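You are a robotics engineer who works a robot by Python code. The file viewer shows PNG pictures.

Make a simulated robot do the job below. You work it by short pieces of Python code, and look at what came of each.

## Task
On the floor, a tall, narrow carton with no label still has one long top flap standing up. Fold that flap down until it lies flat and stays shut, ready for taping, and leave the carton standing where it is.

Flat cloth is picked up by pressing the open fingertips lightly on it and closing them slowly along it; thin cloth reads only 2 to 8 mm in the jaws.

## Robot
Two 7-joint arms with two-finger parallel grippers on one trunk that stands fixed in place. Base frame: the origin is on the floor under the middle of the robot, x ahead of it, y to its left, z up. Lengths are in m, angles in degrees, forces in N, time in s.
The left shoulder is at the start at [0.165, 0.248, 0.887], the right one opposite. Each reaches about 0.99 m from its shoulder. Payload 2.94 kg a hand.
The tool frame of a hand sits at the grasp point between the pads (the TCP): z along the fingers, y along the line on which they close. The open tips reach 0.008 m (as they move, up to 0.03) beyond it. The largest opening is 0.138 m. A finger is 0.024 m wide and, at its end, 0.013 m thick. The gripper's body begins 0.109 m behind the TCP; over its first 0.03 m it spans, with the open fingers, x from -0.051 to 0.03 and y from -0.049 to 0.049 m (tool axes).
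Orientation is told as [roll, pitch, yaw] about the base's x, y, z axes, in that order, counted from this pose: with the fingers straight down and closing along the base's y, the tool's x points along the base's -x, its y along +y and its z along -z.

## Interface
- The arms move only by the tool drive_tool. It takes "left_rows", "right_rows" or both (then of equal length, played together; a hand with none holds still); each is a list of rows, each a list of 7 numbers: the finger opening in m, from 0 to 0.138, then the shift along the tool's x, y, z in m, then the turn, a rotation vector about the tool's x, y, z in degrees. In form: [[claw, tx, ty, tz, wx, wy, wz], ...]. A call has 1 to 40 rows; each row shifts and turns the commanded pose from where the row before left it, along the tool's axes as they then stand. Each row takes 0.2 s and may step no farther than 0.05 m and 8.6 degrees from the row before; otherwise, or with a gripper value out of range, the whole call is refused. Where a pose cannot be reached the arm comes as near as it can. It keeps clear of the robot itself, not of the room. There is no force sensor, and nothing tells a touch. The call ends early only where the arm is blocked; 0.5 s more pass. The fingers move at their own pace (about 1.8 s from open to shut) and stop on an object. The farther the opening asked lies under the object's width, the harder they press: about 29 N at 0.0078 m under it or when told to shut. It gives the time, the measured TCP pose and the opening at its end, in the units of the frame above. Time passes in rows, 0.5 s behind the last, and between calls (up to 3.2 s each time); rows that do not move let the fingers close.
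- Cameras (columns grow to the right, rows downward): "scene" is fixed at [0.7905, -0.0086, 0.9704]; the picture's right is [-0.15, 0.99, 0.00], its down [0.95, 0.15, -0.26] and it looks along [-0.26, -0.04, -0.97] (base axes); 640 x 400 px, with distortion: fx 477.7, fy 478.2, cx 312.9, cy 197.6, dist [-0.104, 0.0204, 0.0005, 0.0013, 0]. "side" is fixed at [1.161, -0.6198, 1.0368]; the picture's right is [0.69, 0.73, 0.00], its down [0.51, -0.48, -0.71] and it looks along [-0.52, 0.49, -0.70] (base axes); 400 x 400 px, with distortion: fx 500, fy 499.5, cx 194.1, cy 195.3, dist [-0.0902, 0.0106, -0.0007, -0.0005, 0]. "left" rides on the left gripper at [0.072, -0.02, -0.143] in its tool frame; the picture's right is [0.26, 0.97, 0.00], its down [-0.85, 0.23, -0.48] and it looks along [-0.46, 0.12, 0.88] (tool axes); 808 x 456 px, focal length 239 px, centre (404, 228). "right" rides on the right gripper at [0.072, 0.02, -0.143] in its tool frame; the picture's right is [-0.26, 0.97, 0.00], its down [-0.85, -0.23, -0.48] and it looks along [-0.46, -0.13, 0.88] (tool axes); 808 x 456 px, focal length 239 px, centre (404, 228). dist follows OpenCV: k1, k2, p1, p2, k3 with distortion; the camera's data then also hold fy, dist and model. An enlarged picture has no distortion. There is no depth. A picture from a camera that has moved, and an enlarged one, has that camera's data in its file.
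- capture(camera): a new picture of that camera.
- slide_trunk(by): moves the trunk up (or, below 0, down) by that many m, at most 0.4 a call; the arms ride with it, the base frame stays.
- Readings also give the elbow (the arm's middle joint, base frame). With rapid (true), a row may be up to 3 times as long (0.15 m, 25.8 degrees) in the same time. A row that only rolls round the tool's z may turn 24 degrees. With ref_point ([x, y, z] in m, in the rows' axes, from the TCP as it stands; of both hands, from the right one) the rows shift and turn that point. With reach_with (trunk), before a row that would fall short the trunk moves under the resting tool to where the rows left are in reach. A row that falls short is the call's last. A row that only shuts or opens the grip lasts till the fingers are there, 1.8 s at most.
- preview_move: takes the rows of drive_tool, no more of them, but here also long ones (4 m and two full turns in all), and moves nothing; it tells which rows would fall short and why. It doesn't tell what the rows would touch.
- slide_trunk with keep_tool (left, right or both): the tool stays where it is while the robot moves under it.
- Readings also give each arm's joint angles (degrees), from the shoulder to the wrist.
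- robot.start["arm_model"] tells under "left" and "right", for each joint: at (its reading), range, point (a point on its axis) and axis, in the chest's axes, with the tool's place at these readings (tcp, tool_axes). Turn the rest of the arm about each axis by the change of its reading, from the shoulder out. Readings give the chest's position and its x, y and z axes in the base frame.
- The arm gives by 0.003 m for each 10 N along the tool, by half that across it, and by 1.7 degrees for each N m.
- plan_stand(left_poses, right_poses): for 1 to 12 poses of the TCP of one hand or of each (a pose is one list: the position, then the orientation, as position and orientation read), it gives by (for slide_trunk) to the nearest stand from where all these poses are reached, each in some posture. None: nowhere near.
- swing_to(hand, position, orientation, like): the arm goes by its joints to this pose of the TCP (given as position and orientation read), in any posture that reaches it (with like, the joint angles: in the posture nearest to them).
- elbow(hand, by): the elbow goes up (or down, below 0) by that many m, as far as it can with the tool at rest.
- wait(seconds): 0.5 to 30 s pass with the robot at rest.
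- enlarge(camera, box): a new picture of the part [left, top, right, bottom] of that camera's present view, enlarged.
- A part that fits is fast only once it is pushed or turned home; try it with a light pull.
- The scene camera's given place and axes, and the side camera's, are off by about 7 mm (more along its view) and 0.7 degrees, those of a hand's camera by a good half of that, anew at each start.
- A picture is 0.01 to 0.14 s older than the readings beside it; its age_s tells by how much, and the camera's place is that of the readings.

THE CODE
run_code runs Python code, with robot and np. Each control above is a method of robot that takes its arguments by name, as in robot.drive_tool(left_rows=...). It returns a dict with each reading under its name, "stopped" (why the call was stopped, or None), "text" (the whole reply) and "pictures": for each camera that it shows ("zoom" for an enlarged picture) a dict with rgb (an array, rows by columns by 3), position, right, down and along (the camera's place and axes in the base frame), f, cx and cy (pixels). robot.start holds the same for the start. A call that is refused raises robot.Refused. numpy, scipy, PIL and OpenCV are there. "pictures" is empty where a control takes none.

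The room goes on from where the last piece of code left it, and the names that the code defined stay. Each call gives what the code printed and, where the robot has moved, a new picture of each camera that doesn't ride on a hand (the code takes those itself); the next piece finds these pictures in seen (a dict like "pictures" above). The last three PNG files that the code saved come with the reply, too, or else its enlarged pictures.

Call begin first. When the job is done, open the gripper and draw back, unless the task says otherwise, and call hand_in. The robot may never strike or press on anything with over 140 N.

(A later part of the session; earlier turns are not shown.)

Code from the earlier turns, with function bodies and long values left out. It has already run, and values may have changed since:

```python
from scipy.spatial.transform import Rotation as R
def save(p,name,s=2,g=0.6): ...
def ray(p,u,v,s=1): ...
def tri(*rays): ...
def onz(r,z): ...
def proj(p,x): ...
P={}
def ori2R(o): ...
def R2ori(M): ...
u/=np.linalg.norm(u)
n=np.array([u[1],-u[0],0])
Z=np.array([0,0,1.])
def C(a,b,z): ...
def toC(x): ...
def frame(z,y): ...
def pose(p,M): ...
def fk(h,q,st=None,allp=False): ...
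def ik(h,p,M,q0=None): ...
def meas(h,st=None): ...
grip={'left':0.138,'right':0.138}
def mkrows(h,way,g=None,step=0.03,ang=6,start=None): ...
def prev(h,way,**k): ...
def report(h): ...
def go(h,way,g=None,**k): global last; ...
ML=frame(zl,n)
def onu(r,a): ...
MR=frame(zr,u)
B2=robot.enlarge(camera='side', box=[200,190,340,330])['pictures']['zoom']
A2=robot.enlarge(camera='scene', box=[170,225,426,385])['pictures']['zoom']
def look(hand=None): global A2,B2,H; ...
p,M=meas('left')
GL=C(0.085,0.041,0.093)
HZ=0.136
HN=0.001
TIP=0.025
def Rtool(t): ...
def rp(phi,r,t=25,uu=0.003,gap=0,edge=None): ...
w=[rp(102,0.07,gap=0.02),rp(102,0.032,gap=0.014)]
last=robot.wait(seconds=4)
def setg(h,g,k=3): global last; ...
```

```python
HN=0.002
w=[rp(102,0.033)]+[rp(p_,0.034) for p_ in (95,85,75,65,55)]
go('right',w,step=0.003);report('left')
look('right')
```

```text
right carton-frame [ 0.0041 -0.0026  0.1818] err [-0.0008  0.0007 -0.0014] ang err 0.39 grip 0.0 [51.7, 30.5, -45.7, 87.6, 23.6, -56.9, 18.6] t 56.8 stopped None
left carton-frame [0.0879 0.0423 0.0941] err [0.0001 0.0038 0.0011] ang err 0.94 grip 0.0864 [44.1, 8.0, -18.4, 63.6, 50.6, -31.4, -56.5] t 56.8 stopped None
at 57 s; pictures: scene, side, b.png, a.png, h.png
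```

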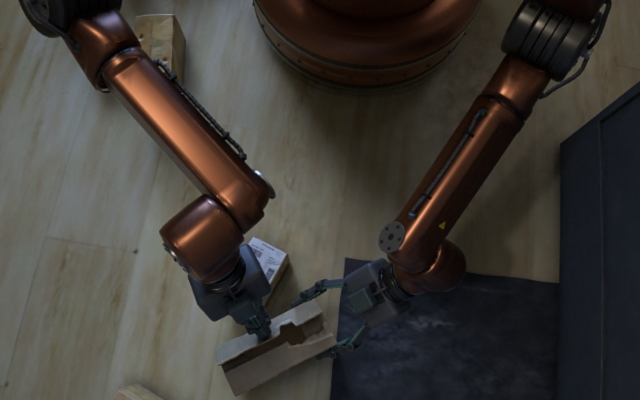

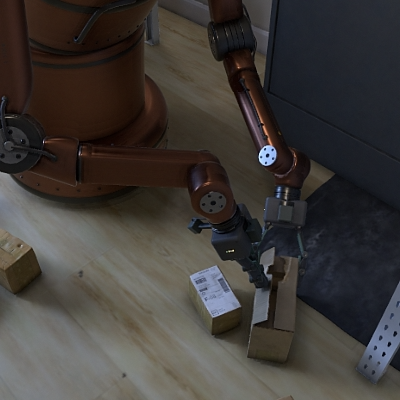

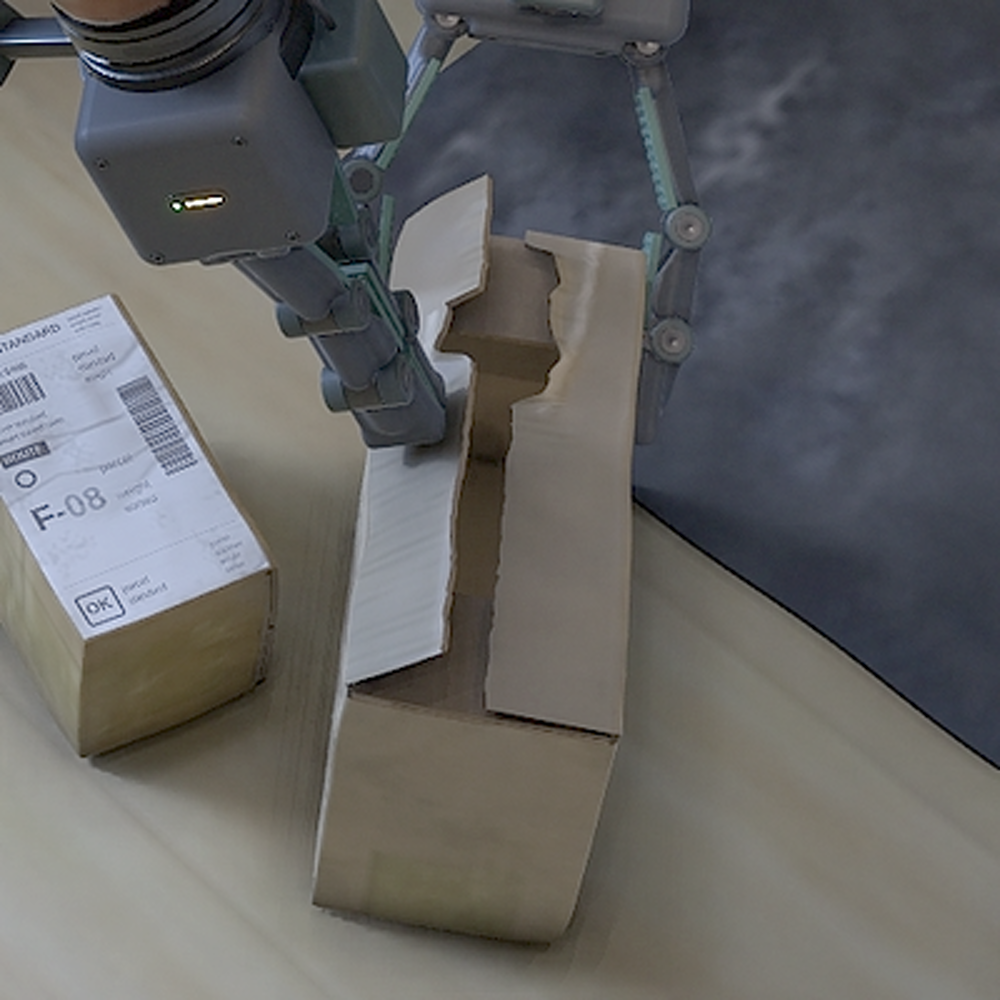

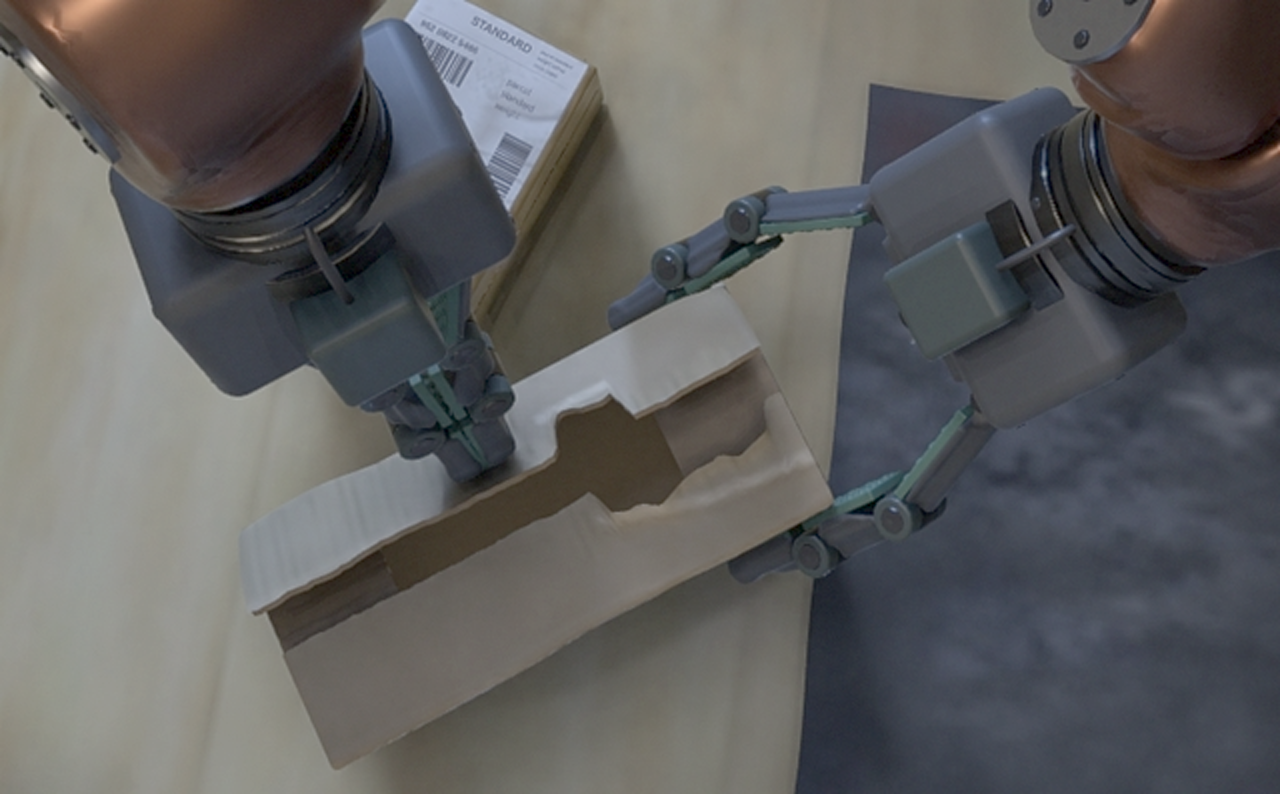

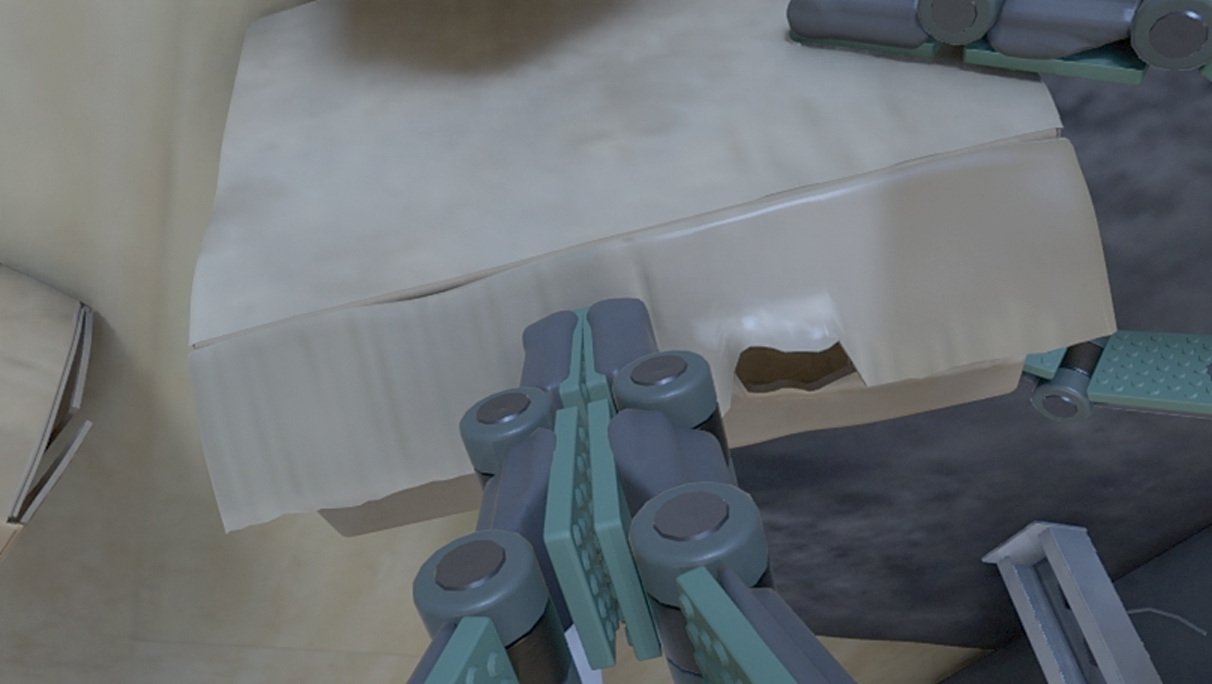

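```python
def T(a_,b_): 
    x,e=tri(ray(A2,*a_,2),ray(B2,*b_,2.5));return toC(x)
tR=T((255,612),(446,651));tL=T((759,349),(489,175));print(tR,tL)
for t_ in (tR,tL): print(np.degrees(np.arctan2(t_[2]-0.137,t_[1]-0.002)),np.hypot(t_[2]-0.137,t_[1]-0.002))
w=[rp(45,0.038),rp(35,0.043),rp(25,0.047),rp(15,0.024)]
print([toC(x[0]) for x in w],toC(rp(0,0.025)[0]))
go('right',w,step=0.002);report('left')
look('right')
```

```text
[-0.0919  0.0277  0.1692] [0.0953 0.0292 0.1722]
51.44316567651527 0.041231629632372334
52.27966658884037 0.04451685262054936
[array([0.003 , 0.0053, 0.1826]), array([0.003 , 0.0141, 0.1807]), array([0.003 , 0.0219, 0.1762]), array([0.003 , 0.0247, 0.1728])] [0.003  0.0273 0.1667]
right carton-frame [0.0042 0.0255 0.1723] err [-0.0001  0.0015 -0.0005] ang err 0.50 grip 0.0 [55.3, 27.5, -46.3, 81.0, 24.8, -55.1, 17.5] t 61.5 stopped None
left carton-frame [0.0878 0.0425 0.0941] err [0.0003 0.0038 0.0011] ang err 0.94 grip 0.0864 [44.1, 8.0, -18.4, 63.7, 50.5, -31.4, -56.5] t 61.5 stopped None
at 62 s; pictures: scene, side, b.png, a.png, h.png
```

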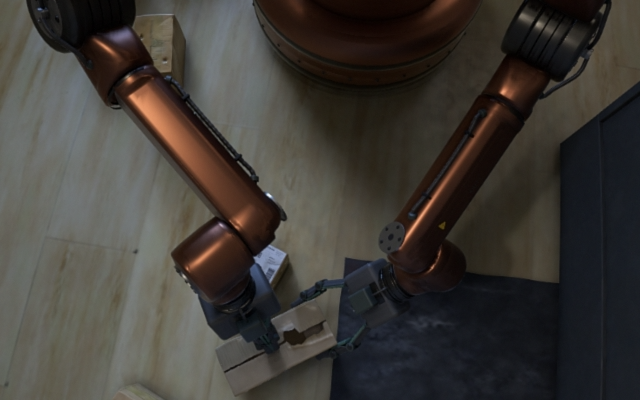

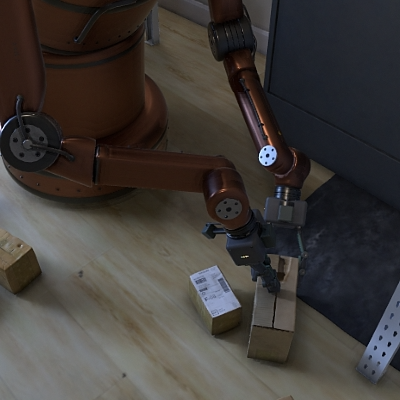

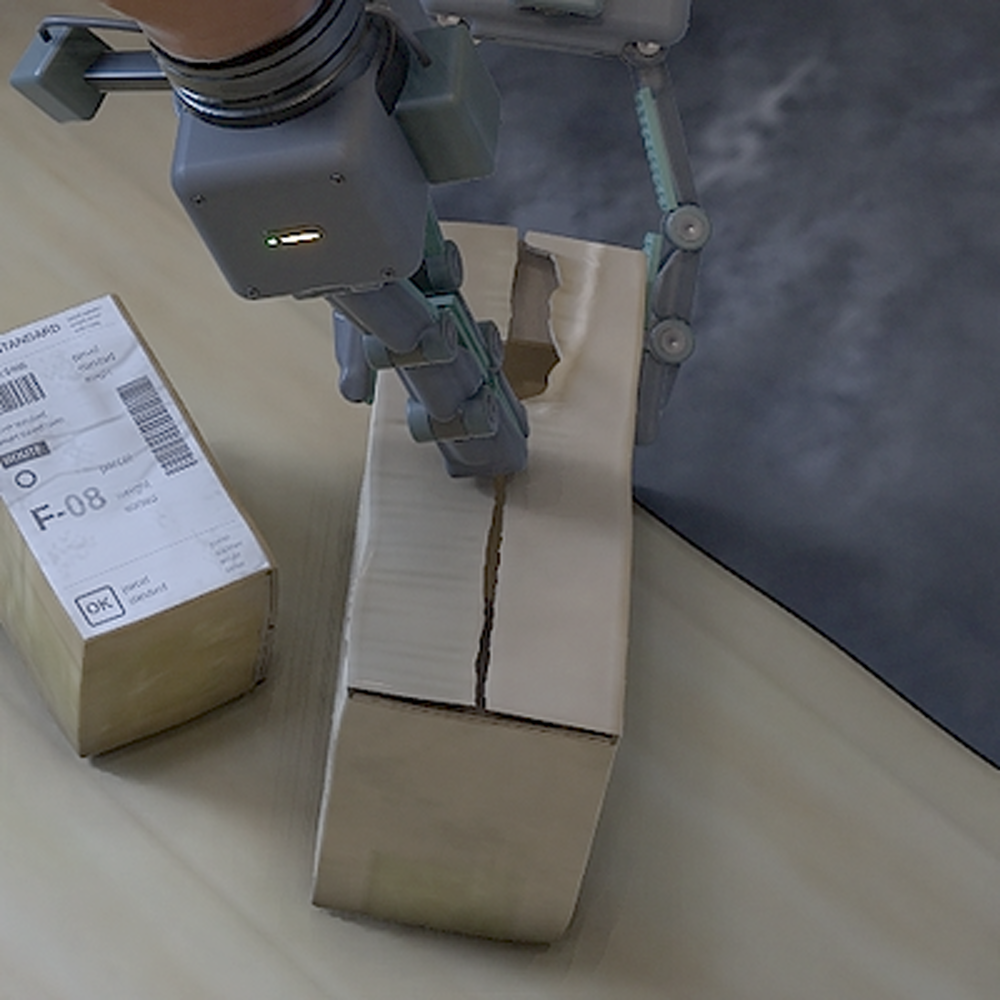

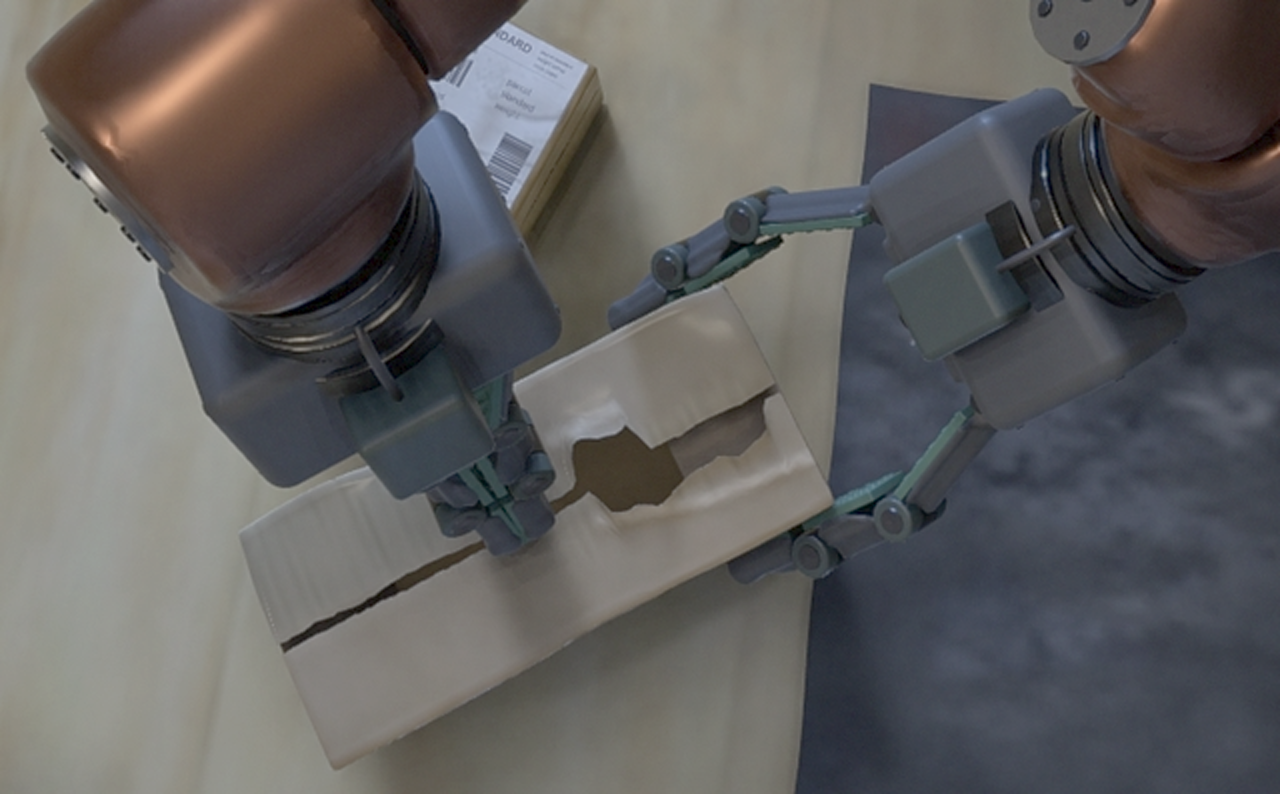

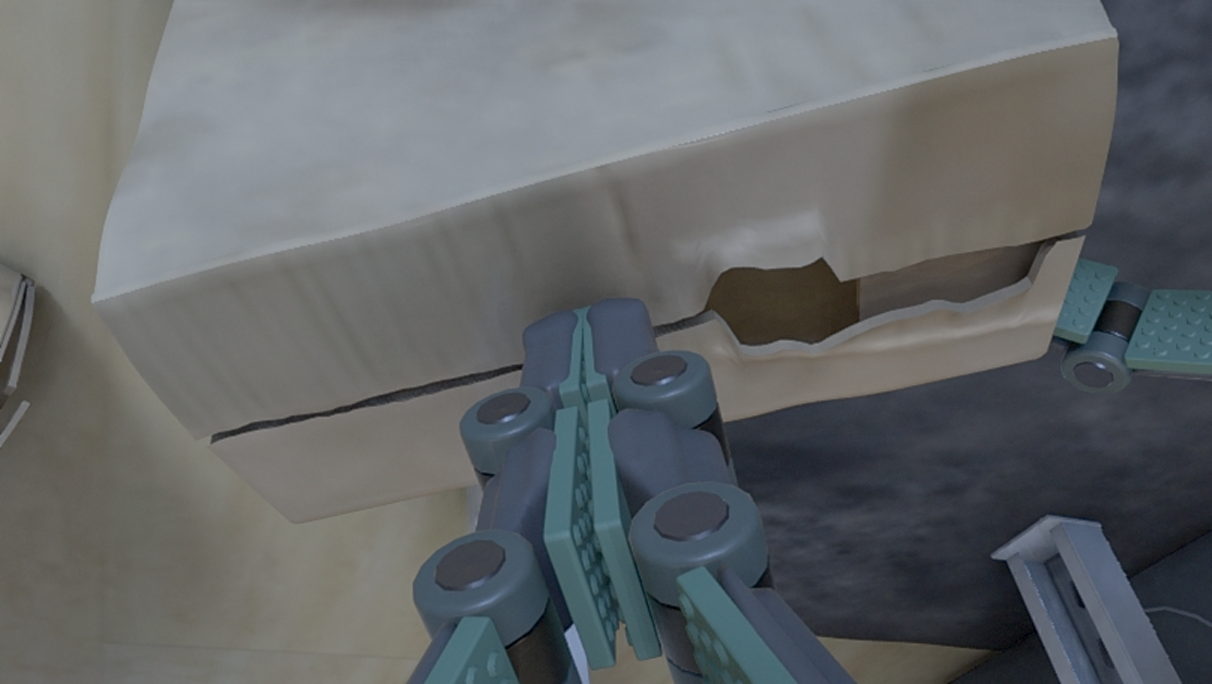

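```python
print(T((281,643),(476,699)),T((775,385),(519,226)),T((285,653),(485,711)),T((779,393),(527,232)))
for z in (0.1705,0.1685,0.1665):
    go('right',[(C(0.003,0.024,z),MR)],step=0.001)
report('left')
look('right')
```

```text
[-0.0929  0.0399  0.1465] [0.0953 0.0423 0.1473] [-0.0939  0.0433  0.1421] [0.0953 0.0454 0.1446]
right carton-frame [0.002  0.0262 0.1697] err [ 0.0024  0.0005 -0.0008] ang err 0.53 grip 0.0 [55.2, 27.5, -46.3, 80.6, 24.9, -54.8, 17.3] t 63.3 stopped None
right carton-frame [0.003  0.0235 0.1687] err [-0.0004 -0.0003  0.0002] ang err 0.53 grip 0.0 [55.2, 27.4, -46.3, 80.4, 24.9, -54.7, 17.3] t 63.9 stopped None
right carton-frame [-0.0011  0.0233  0.1731] err [ 0.0019 -0.0037  0.0066] ang err 1.12 grip 0.0 [56.0, 26.6, -46.4, 77.1, 25.3, -53.4, 16.2] t 67.0 stopped None
left carton-frame [0.0802 0.0384 0.1039] err [ 0.0015 -0.0048  0.0109] ang err 2.11 grip 0.0864 [46.1, 7.9, -19.3, 60.4, 53.5, -30.1, -58.2] t 67.0 stopped None
at 67 s; pictures: scene, side, b.png, a.png, h.png
```

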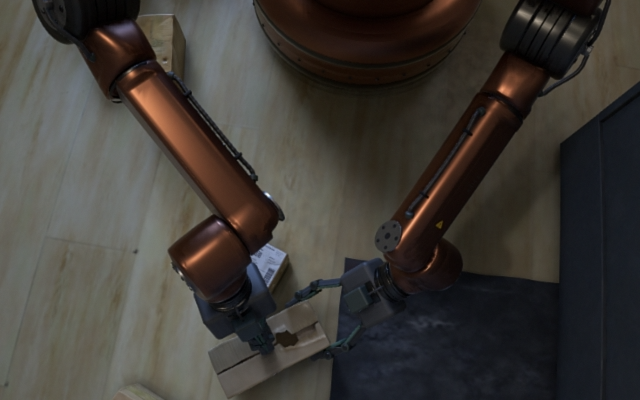

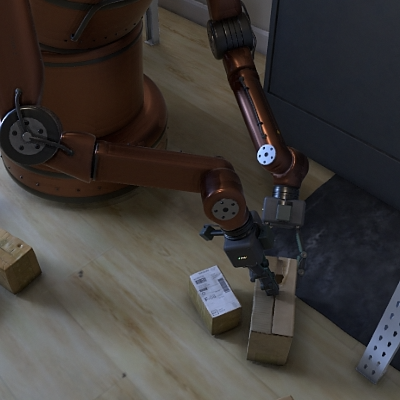

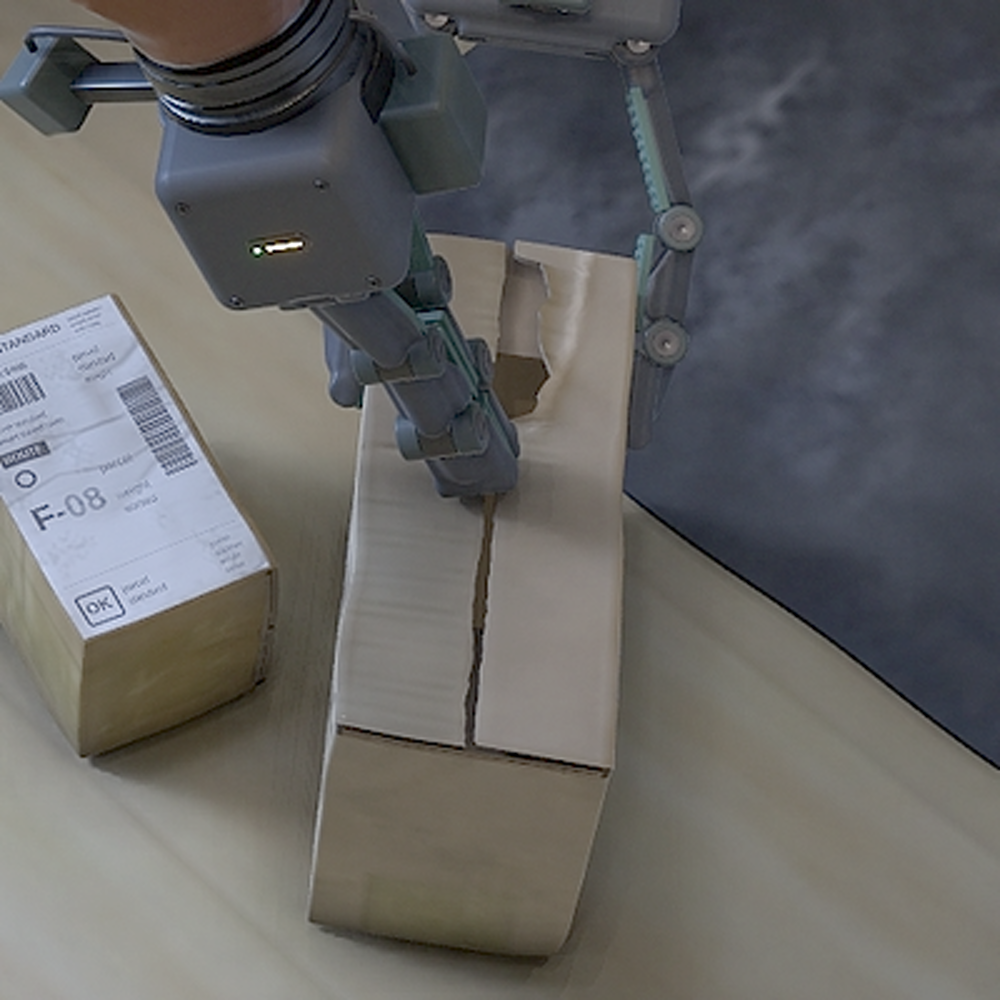

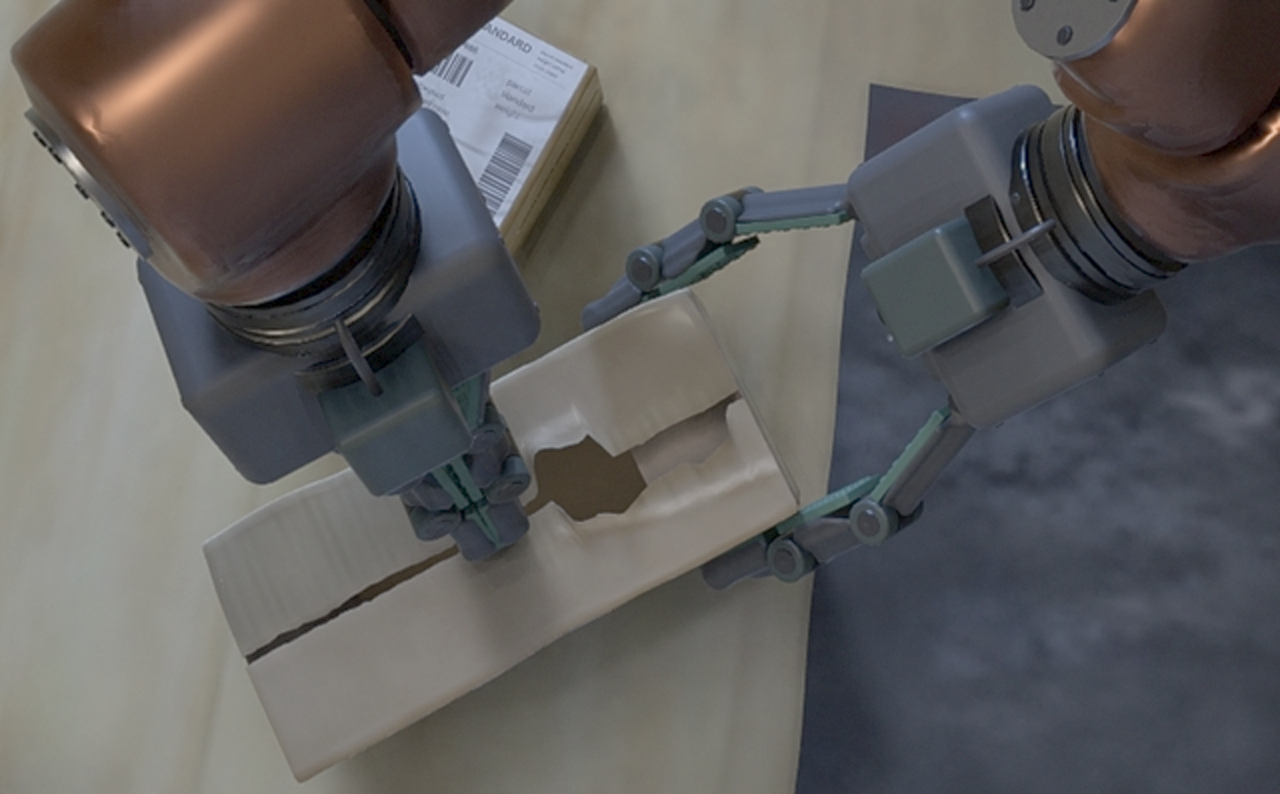

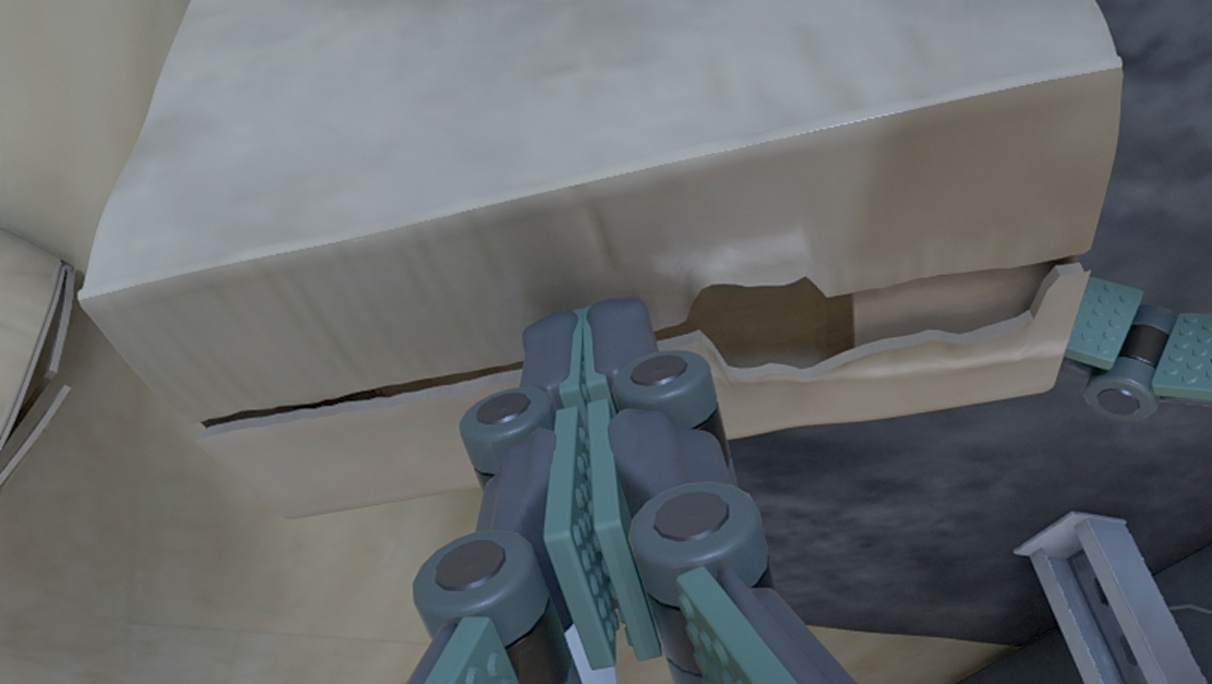

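```python
print(last['text'])
for i in range(4):
    last=robot.wait(seconds=1.0);print(last['clock'],last['chest position'],last['chest axes'][0],toC(last['left_position']),toC(last['right_position']))
look('right')
```

```text
clock: 67.0
left_position: [0.7826, -0.0041, 0.1039]
left_orientation: [1.0, -50.8, -55.3]
left_grip_width: 0.0864
left_joint angles: [46.1, 7.9, -19.3, 60.4, 53.5, -30.1, -58.2]
left_elbow: [0.3414, 0.2466, 0.4711]
right_position: [0.8187, -0.0785, 0.1731]
right_orientation: [-1.2, -25.2, 36.7]
right_grip_width: 0.0
right_joint angles: [56.0, 26.6, -46.4, 77.1, 25.3, -53.4, 16.2]
right_elbow: [0.41, -0.3378, 0.517]
right joints allow a turn about the tool's z of: [210.0, -340.0]
trunk travel left (down, up): [-0.001, 0.733]
chest position: [0.2324, 0.0004, 0.8277]
chest axes: [[0.8429, -0.0004, -0.538], [0.0006, 1.0, 0.0003], [0.538, -0.0005, 0.8429]]
68.0 [0.2272, -0.0008, 0.8279] [0.8468, -0.0001, -0.5319] [0.0799 0.0447 0.1047] [0.0038 0.0301 0.1735]
69.0 [0.227, -0.0003, 0.8284] [0.8473, 0.0004, -0.5311] [0.0796 0.0414 0.0994] [-0.0008  0.0274  0.169 ]
70.0 [0.2182, -0.0001, 0.8295] [0.8525, 0.0002, -0.5227] [0.0793 0.0381 0.0988] [-0.005   0.0222  0.1688]
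71.0 [0.2195, 0.0011, 0.8298] [0.852, -0.0002, -0.5235] [0.0812 0.0405 0.0993] [0.0068 0.0286 0.1706]
at 71 s; pictures: scene, side, b.png, a.png, h.png
```

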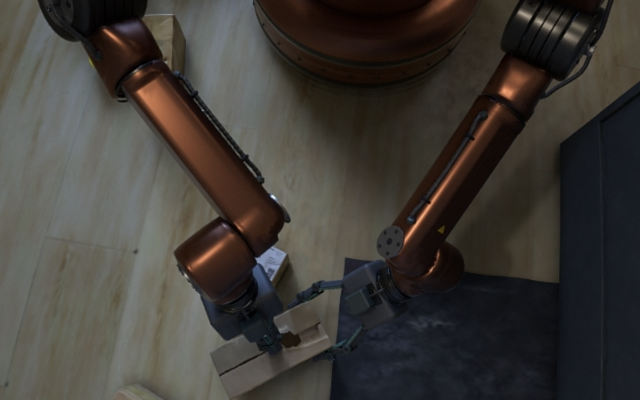

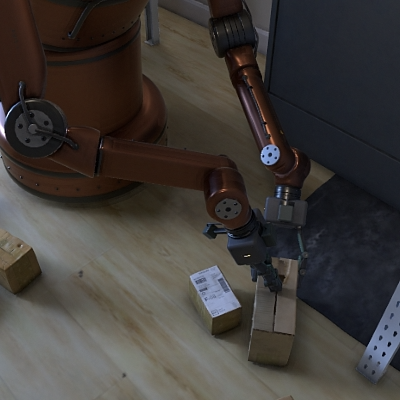

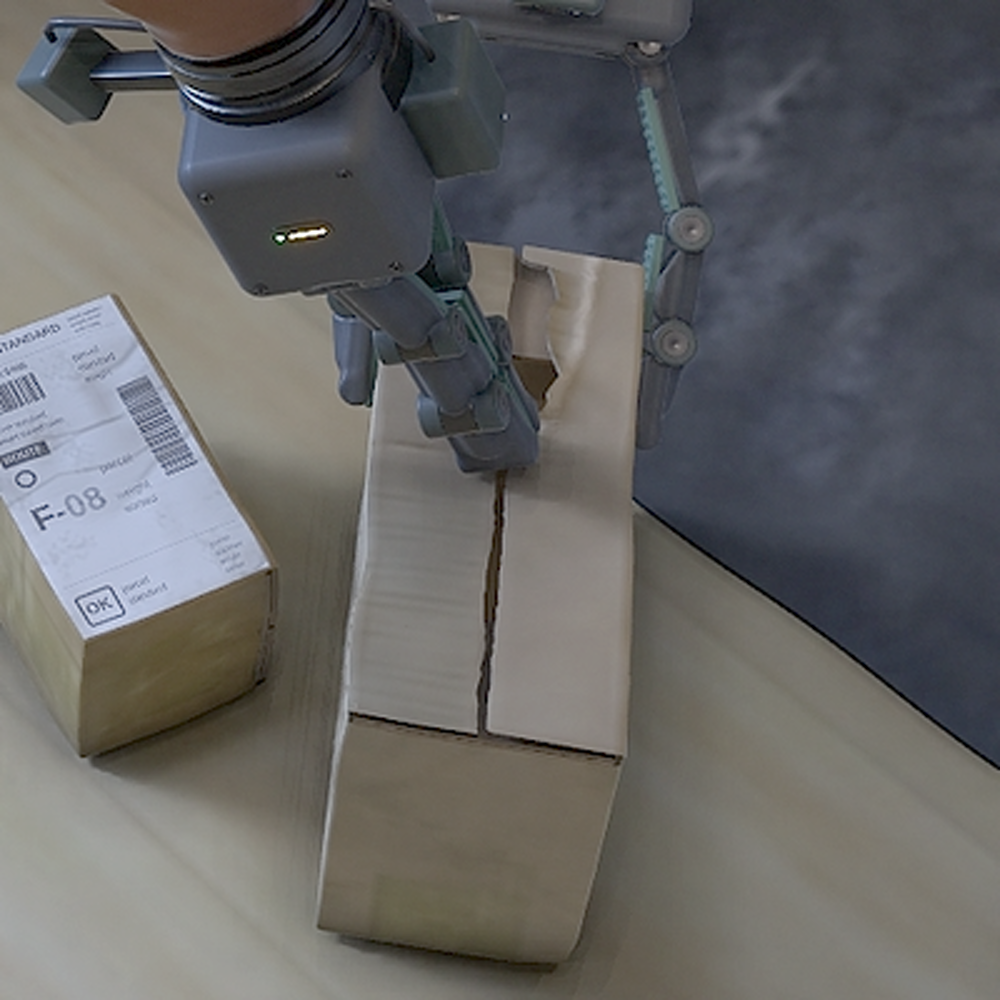

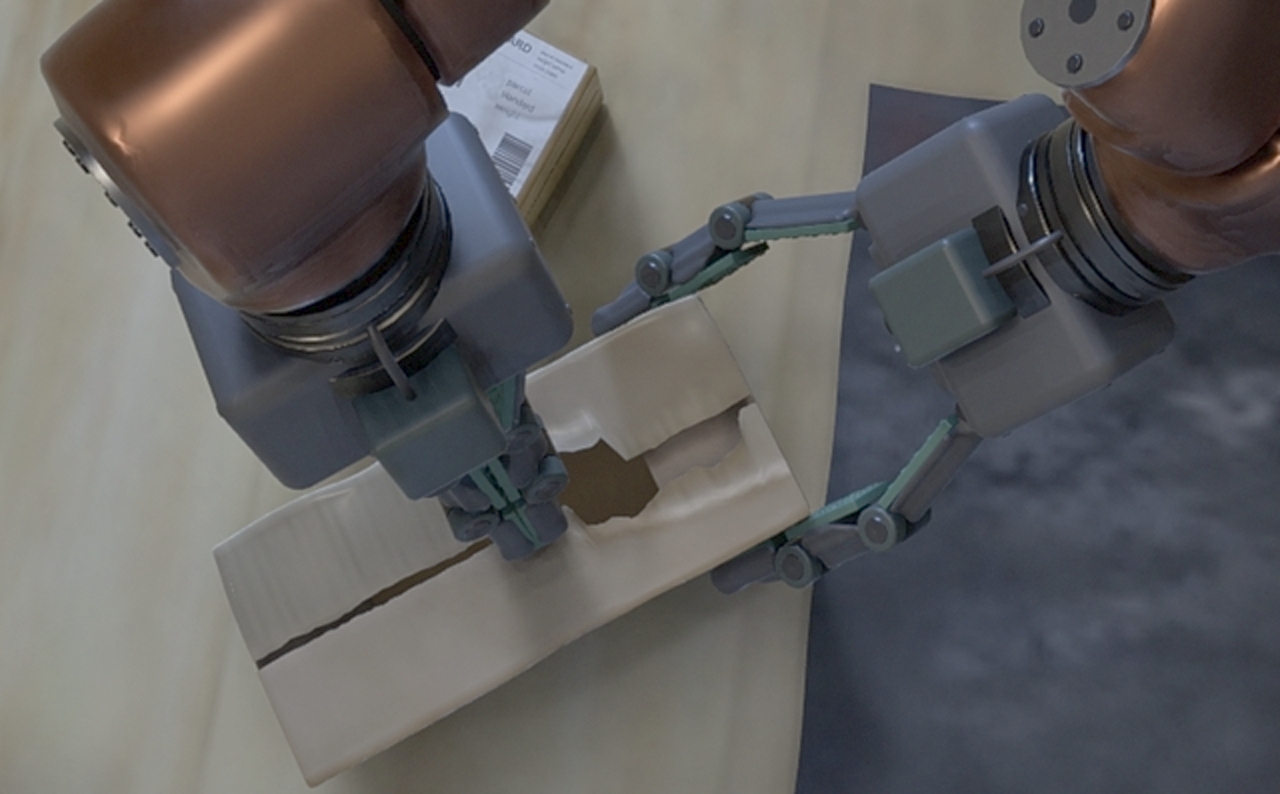

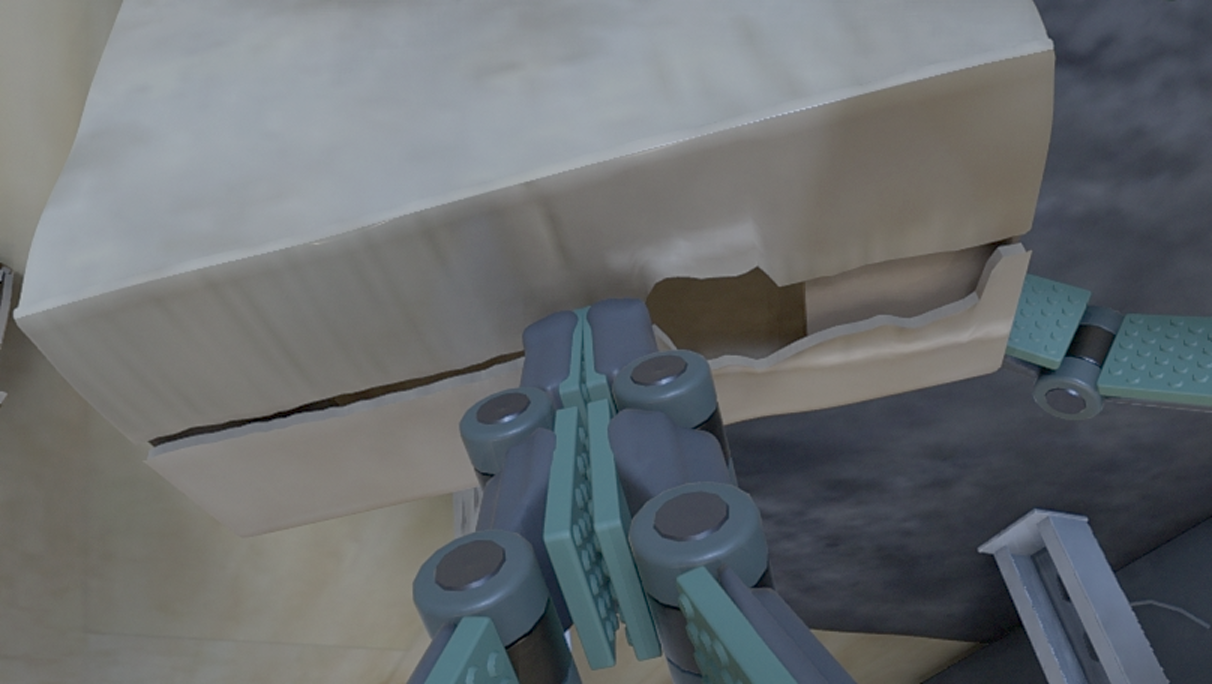

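```python
go('right',[(C(0.003,0.022,0.18),MR),(C(0.003,0.005,0.215),MR)],step=0.003)
for i in range(4):
    last=robot.wait(seconds=1.5);print(last['clock'],last['chest position'],last['chest axes'][0],toC(last['left_position']),toC(last['right_position']))
report('left')
look('right')
```

```text
right carton-frame [0.004  0.007  0.2149] err [ 0.001   0.002  -0.0001] ang err 0.25 grip 0.0 [52.8, 32.8, -45.5, 94.1, 24.1, -61.5, 21.1] t 75.8 stopped None
77.3 [0.2634, -0.0003, 0.8254] [0.8221, 0.0001, -0.5693] [0.0868 0.0403 0.0943] [0.0027 0.0062 0.2151]
78.8 [0.2635, -0.0003, 0.8254] [0.8221, 0.0001, -0.5694] [0.0868 0.0402 0.0942] [0.0026 0.006  0.2147]
80.3 [0.2635, -0.0003, 0.8254] [0.8221, 0.0001, -0.5694] [0.0868 0.0402 0.0942] [0.0026 0.006  0.2147]
81.8 [0.2635, -0.0003, 0.8254] [0.8221, 0.0001, -0.5694] [0.0868 0.0402 0.0942] [0.0026 0.006  0.2147]
left carton-frame [0.0868 0.0402 0.0942] err [-0.0009  0.0016  0.0012] ang err 1.22 grip 0.0864 [42.7, 7.1, -17.0, 66.1, 48.7, -32.1, -56.5] t 81.8 stopped None
at 82 s; pictures: scene, side, b.png, a.png, h.png
```

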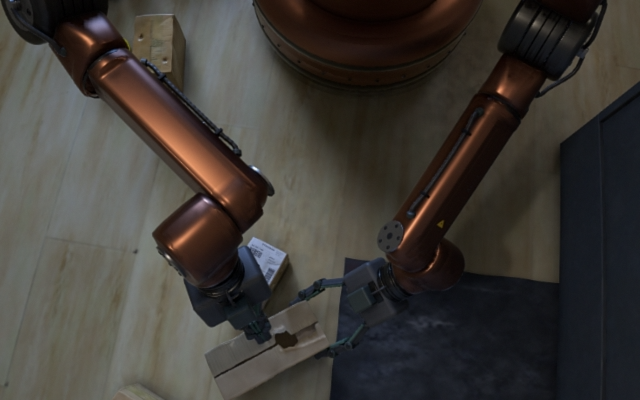

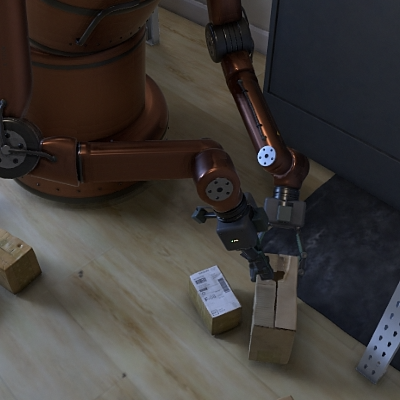

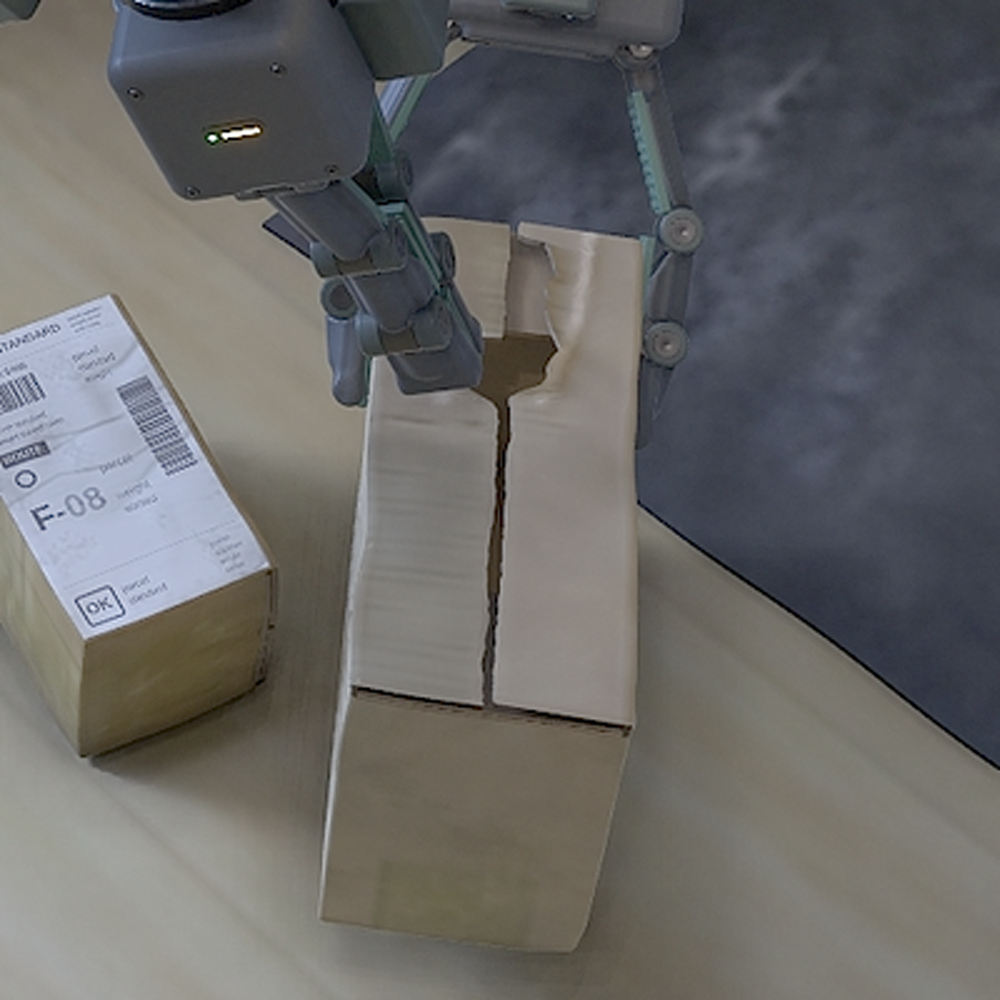

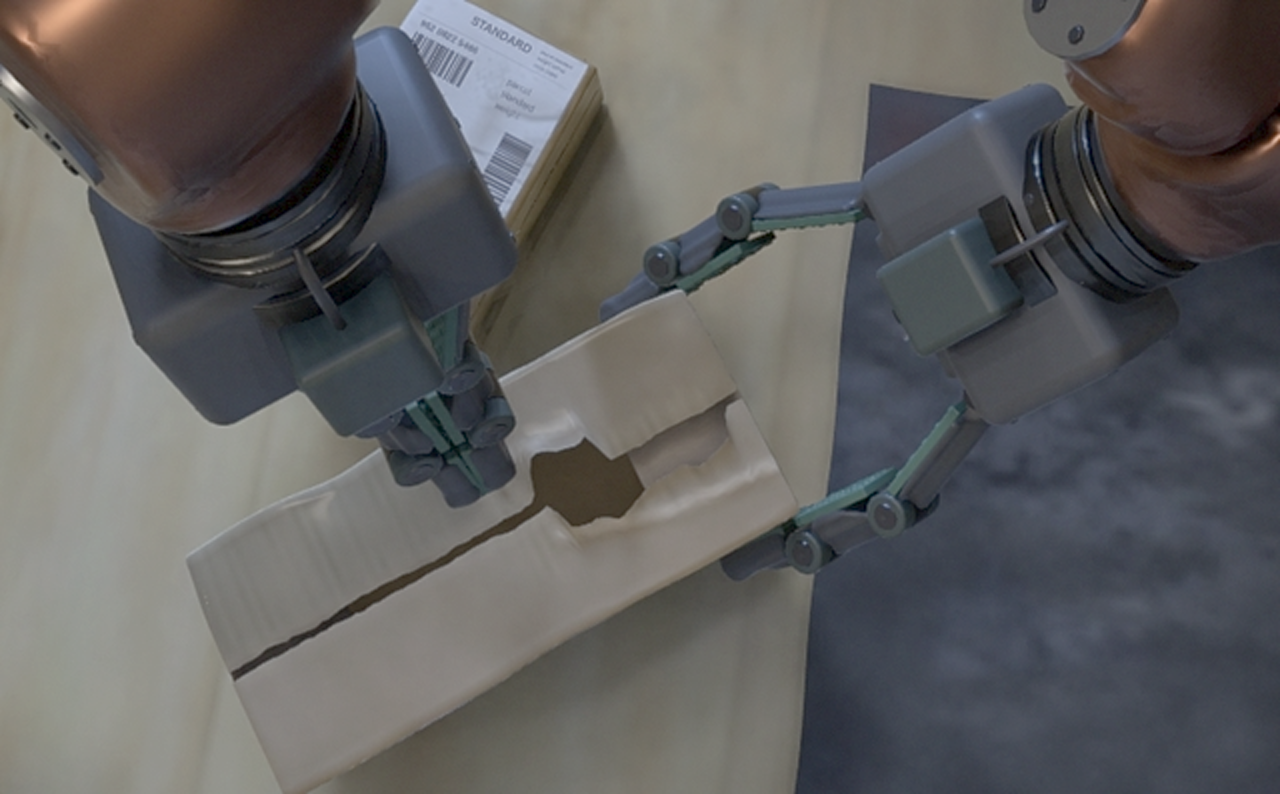

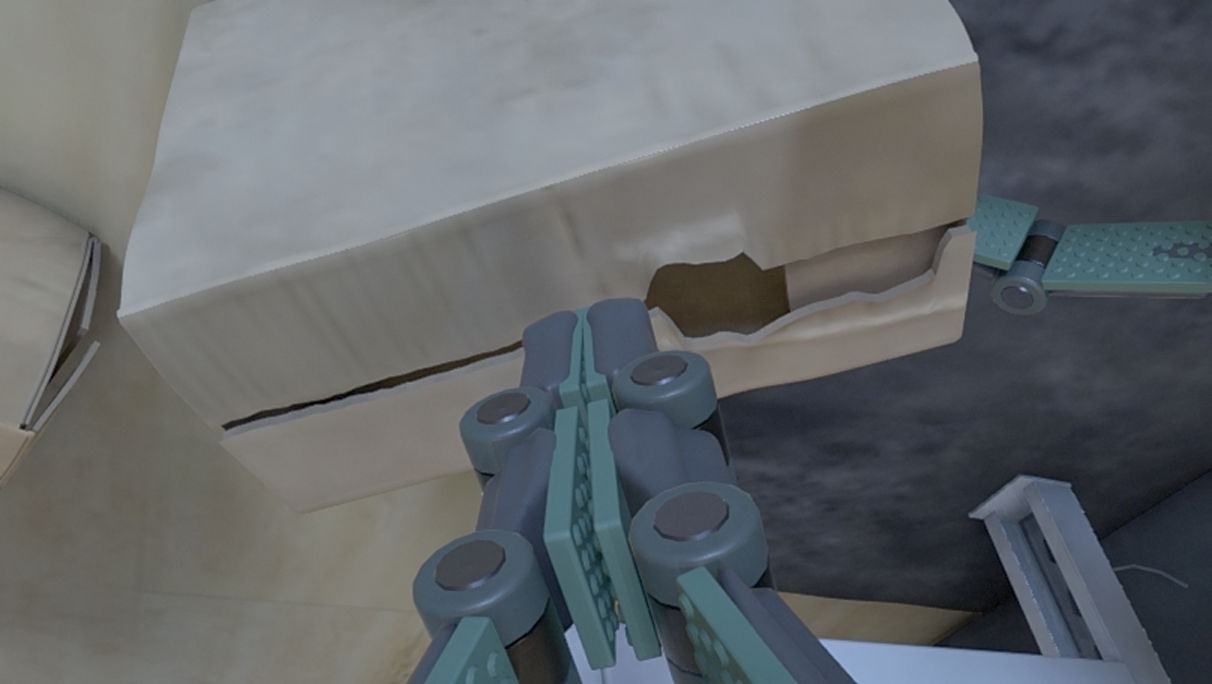

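```python
for k,(a_,b_) in {'hR':((187,557),(351,684)),'tipR':((231,672),(483,704)),'eR':((235,682),(493,703)),'tipL':((737,391),(509,224)),'eL':((742,400),(519,223)),'fL':((799,508),(640,239))}.items():
    print(k,T(a_,b_),toC(P[k]))
```

```text
hR [-0.1057  0.0009  0.165 ] [-0.0938 -0.0005  0.1366]
tipR [-0.107   0.0405  0.1674] [-0.0937 -0.0098  0.1823]
eR [-0.1069  0.0437  0.1685] [-0.0949  0.0414  0.1431]
tipL [0.0824 0.0379 0.1632] [ 0.0949 -0.0101  0.1805]
eL [0.0825 0.0413 0.1643] [0.0942 0.0412 0.1449]
fL [0.0832 0.0818 0.1638] [0.0945 0.0821 0.1436]
at 82 s; pictures: none, as the robot has not moved
```

```python
ML2=R.from_rotvec(n*np.radians(1.8)).as_matrix()@ML
w=[(C(0.093,0.040,0.080),ML2)]
prev('left',w+[(C(0.093,0.040,0.072),ML2)])
go('left',w,step=0.001)
for i in range(2):
    last=robot.wait(seconds=1.5);print(last['clock'],last['chest position'],toC(last['left_position']),toC(last['right_position']))
look('left')
```

```text
every row is in reach
left carton-frame [0.0914 0.0398 0.0815] err [ 0.0008 -0.0014  0.0015] ang err 1.24 grip 0.0864 [43.2, 6.9, -17.2, 64.1, 47.7, -31.9, -56.1] t 86.3 stopped None
87.8 [0.2635, -0.0003, 0.8254] [0.0915 0.04   0.0816] [0.0026 0.006  0.2147]
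89.3 [0.2635, -0.0003, 0.8254] [0.0915 0.04   0.0816] [0.0026 0.006  0.2147]
at 89 s; pictures: scene, side, b.png, a.png, h.png
```

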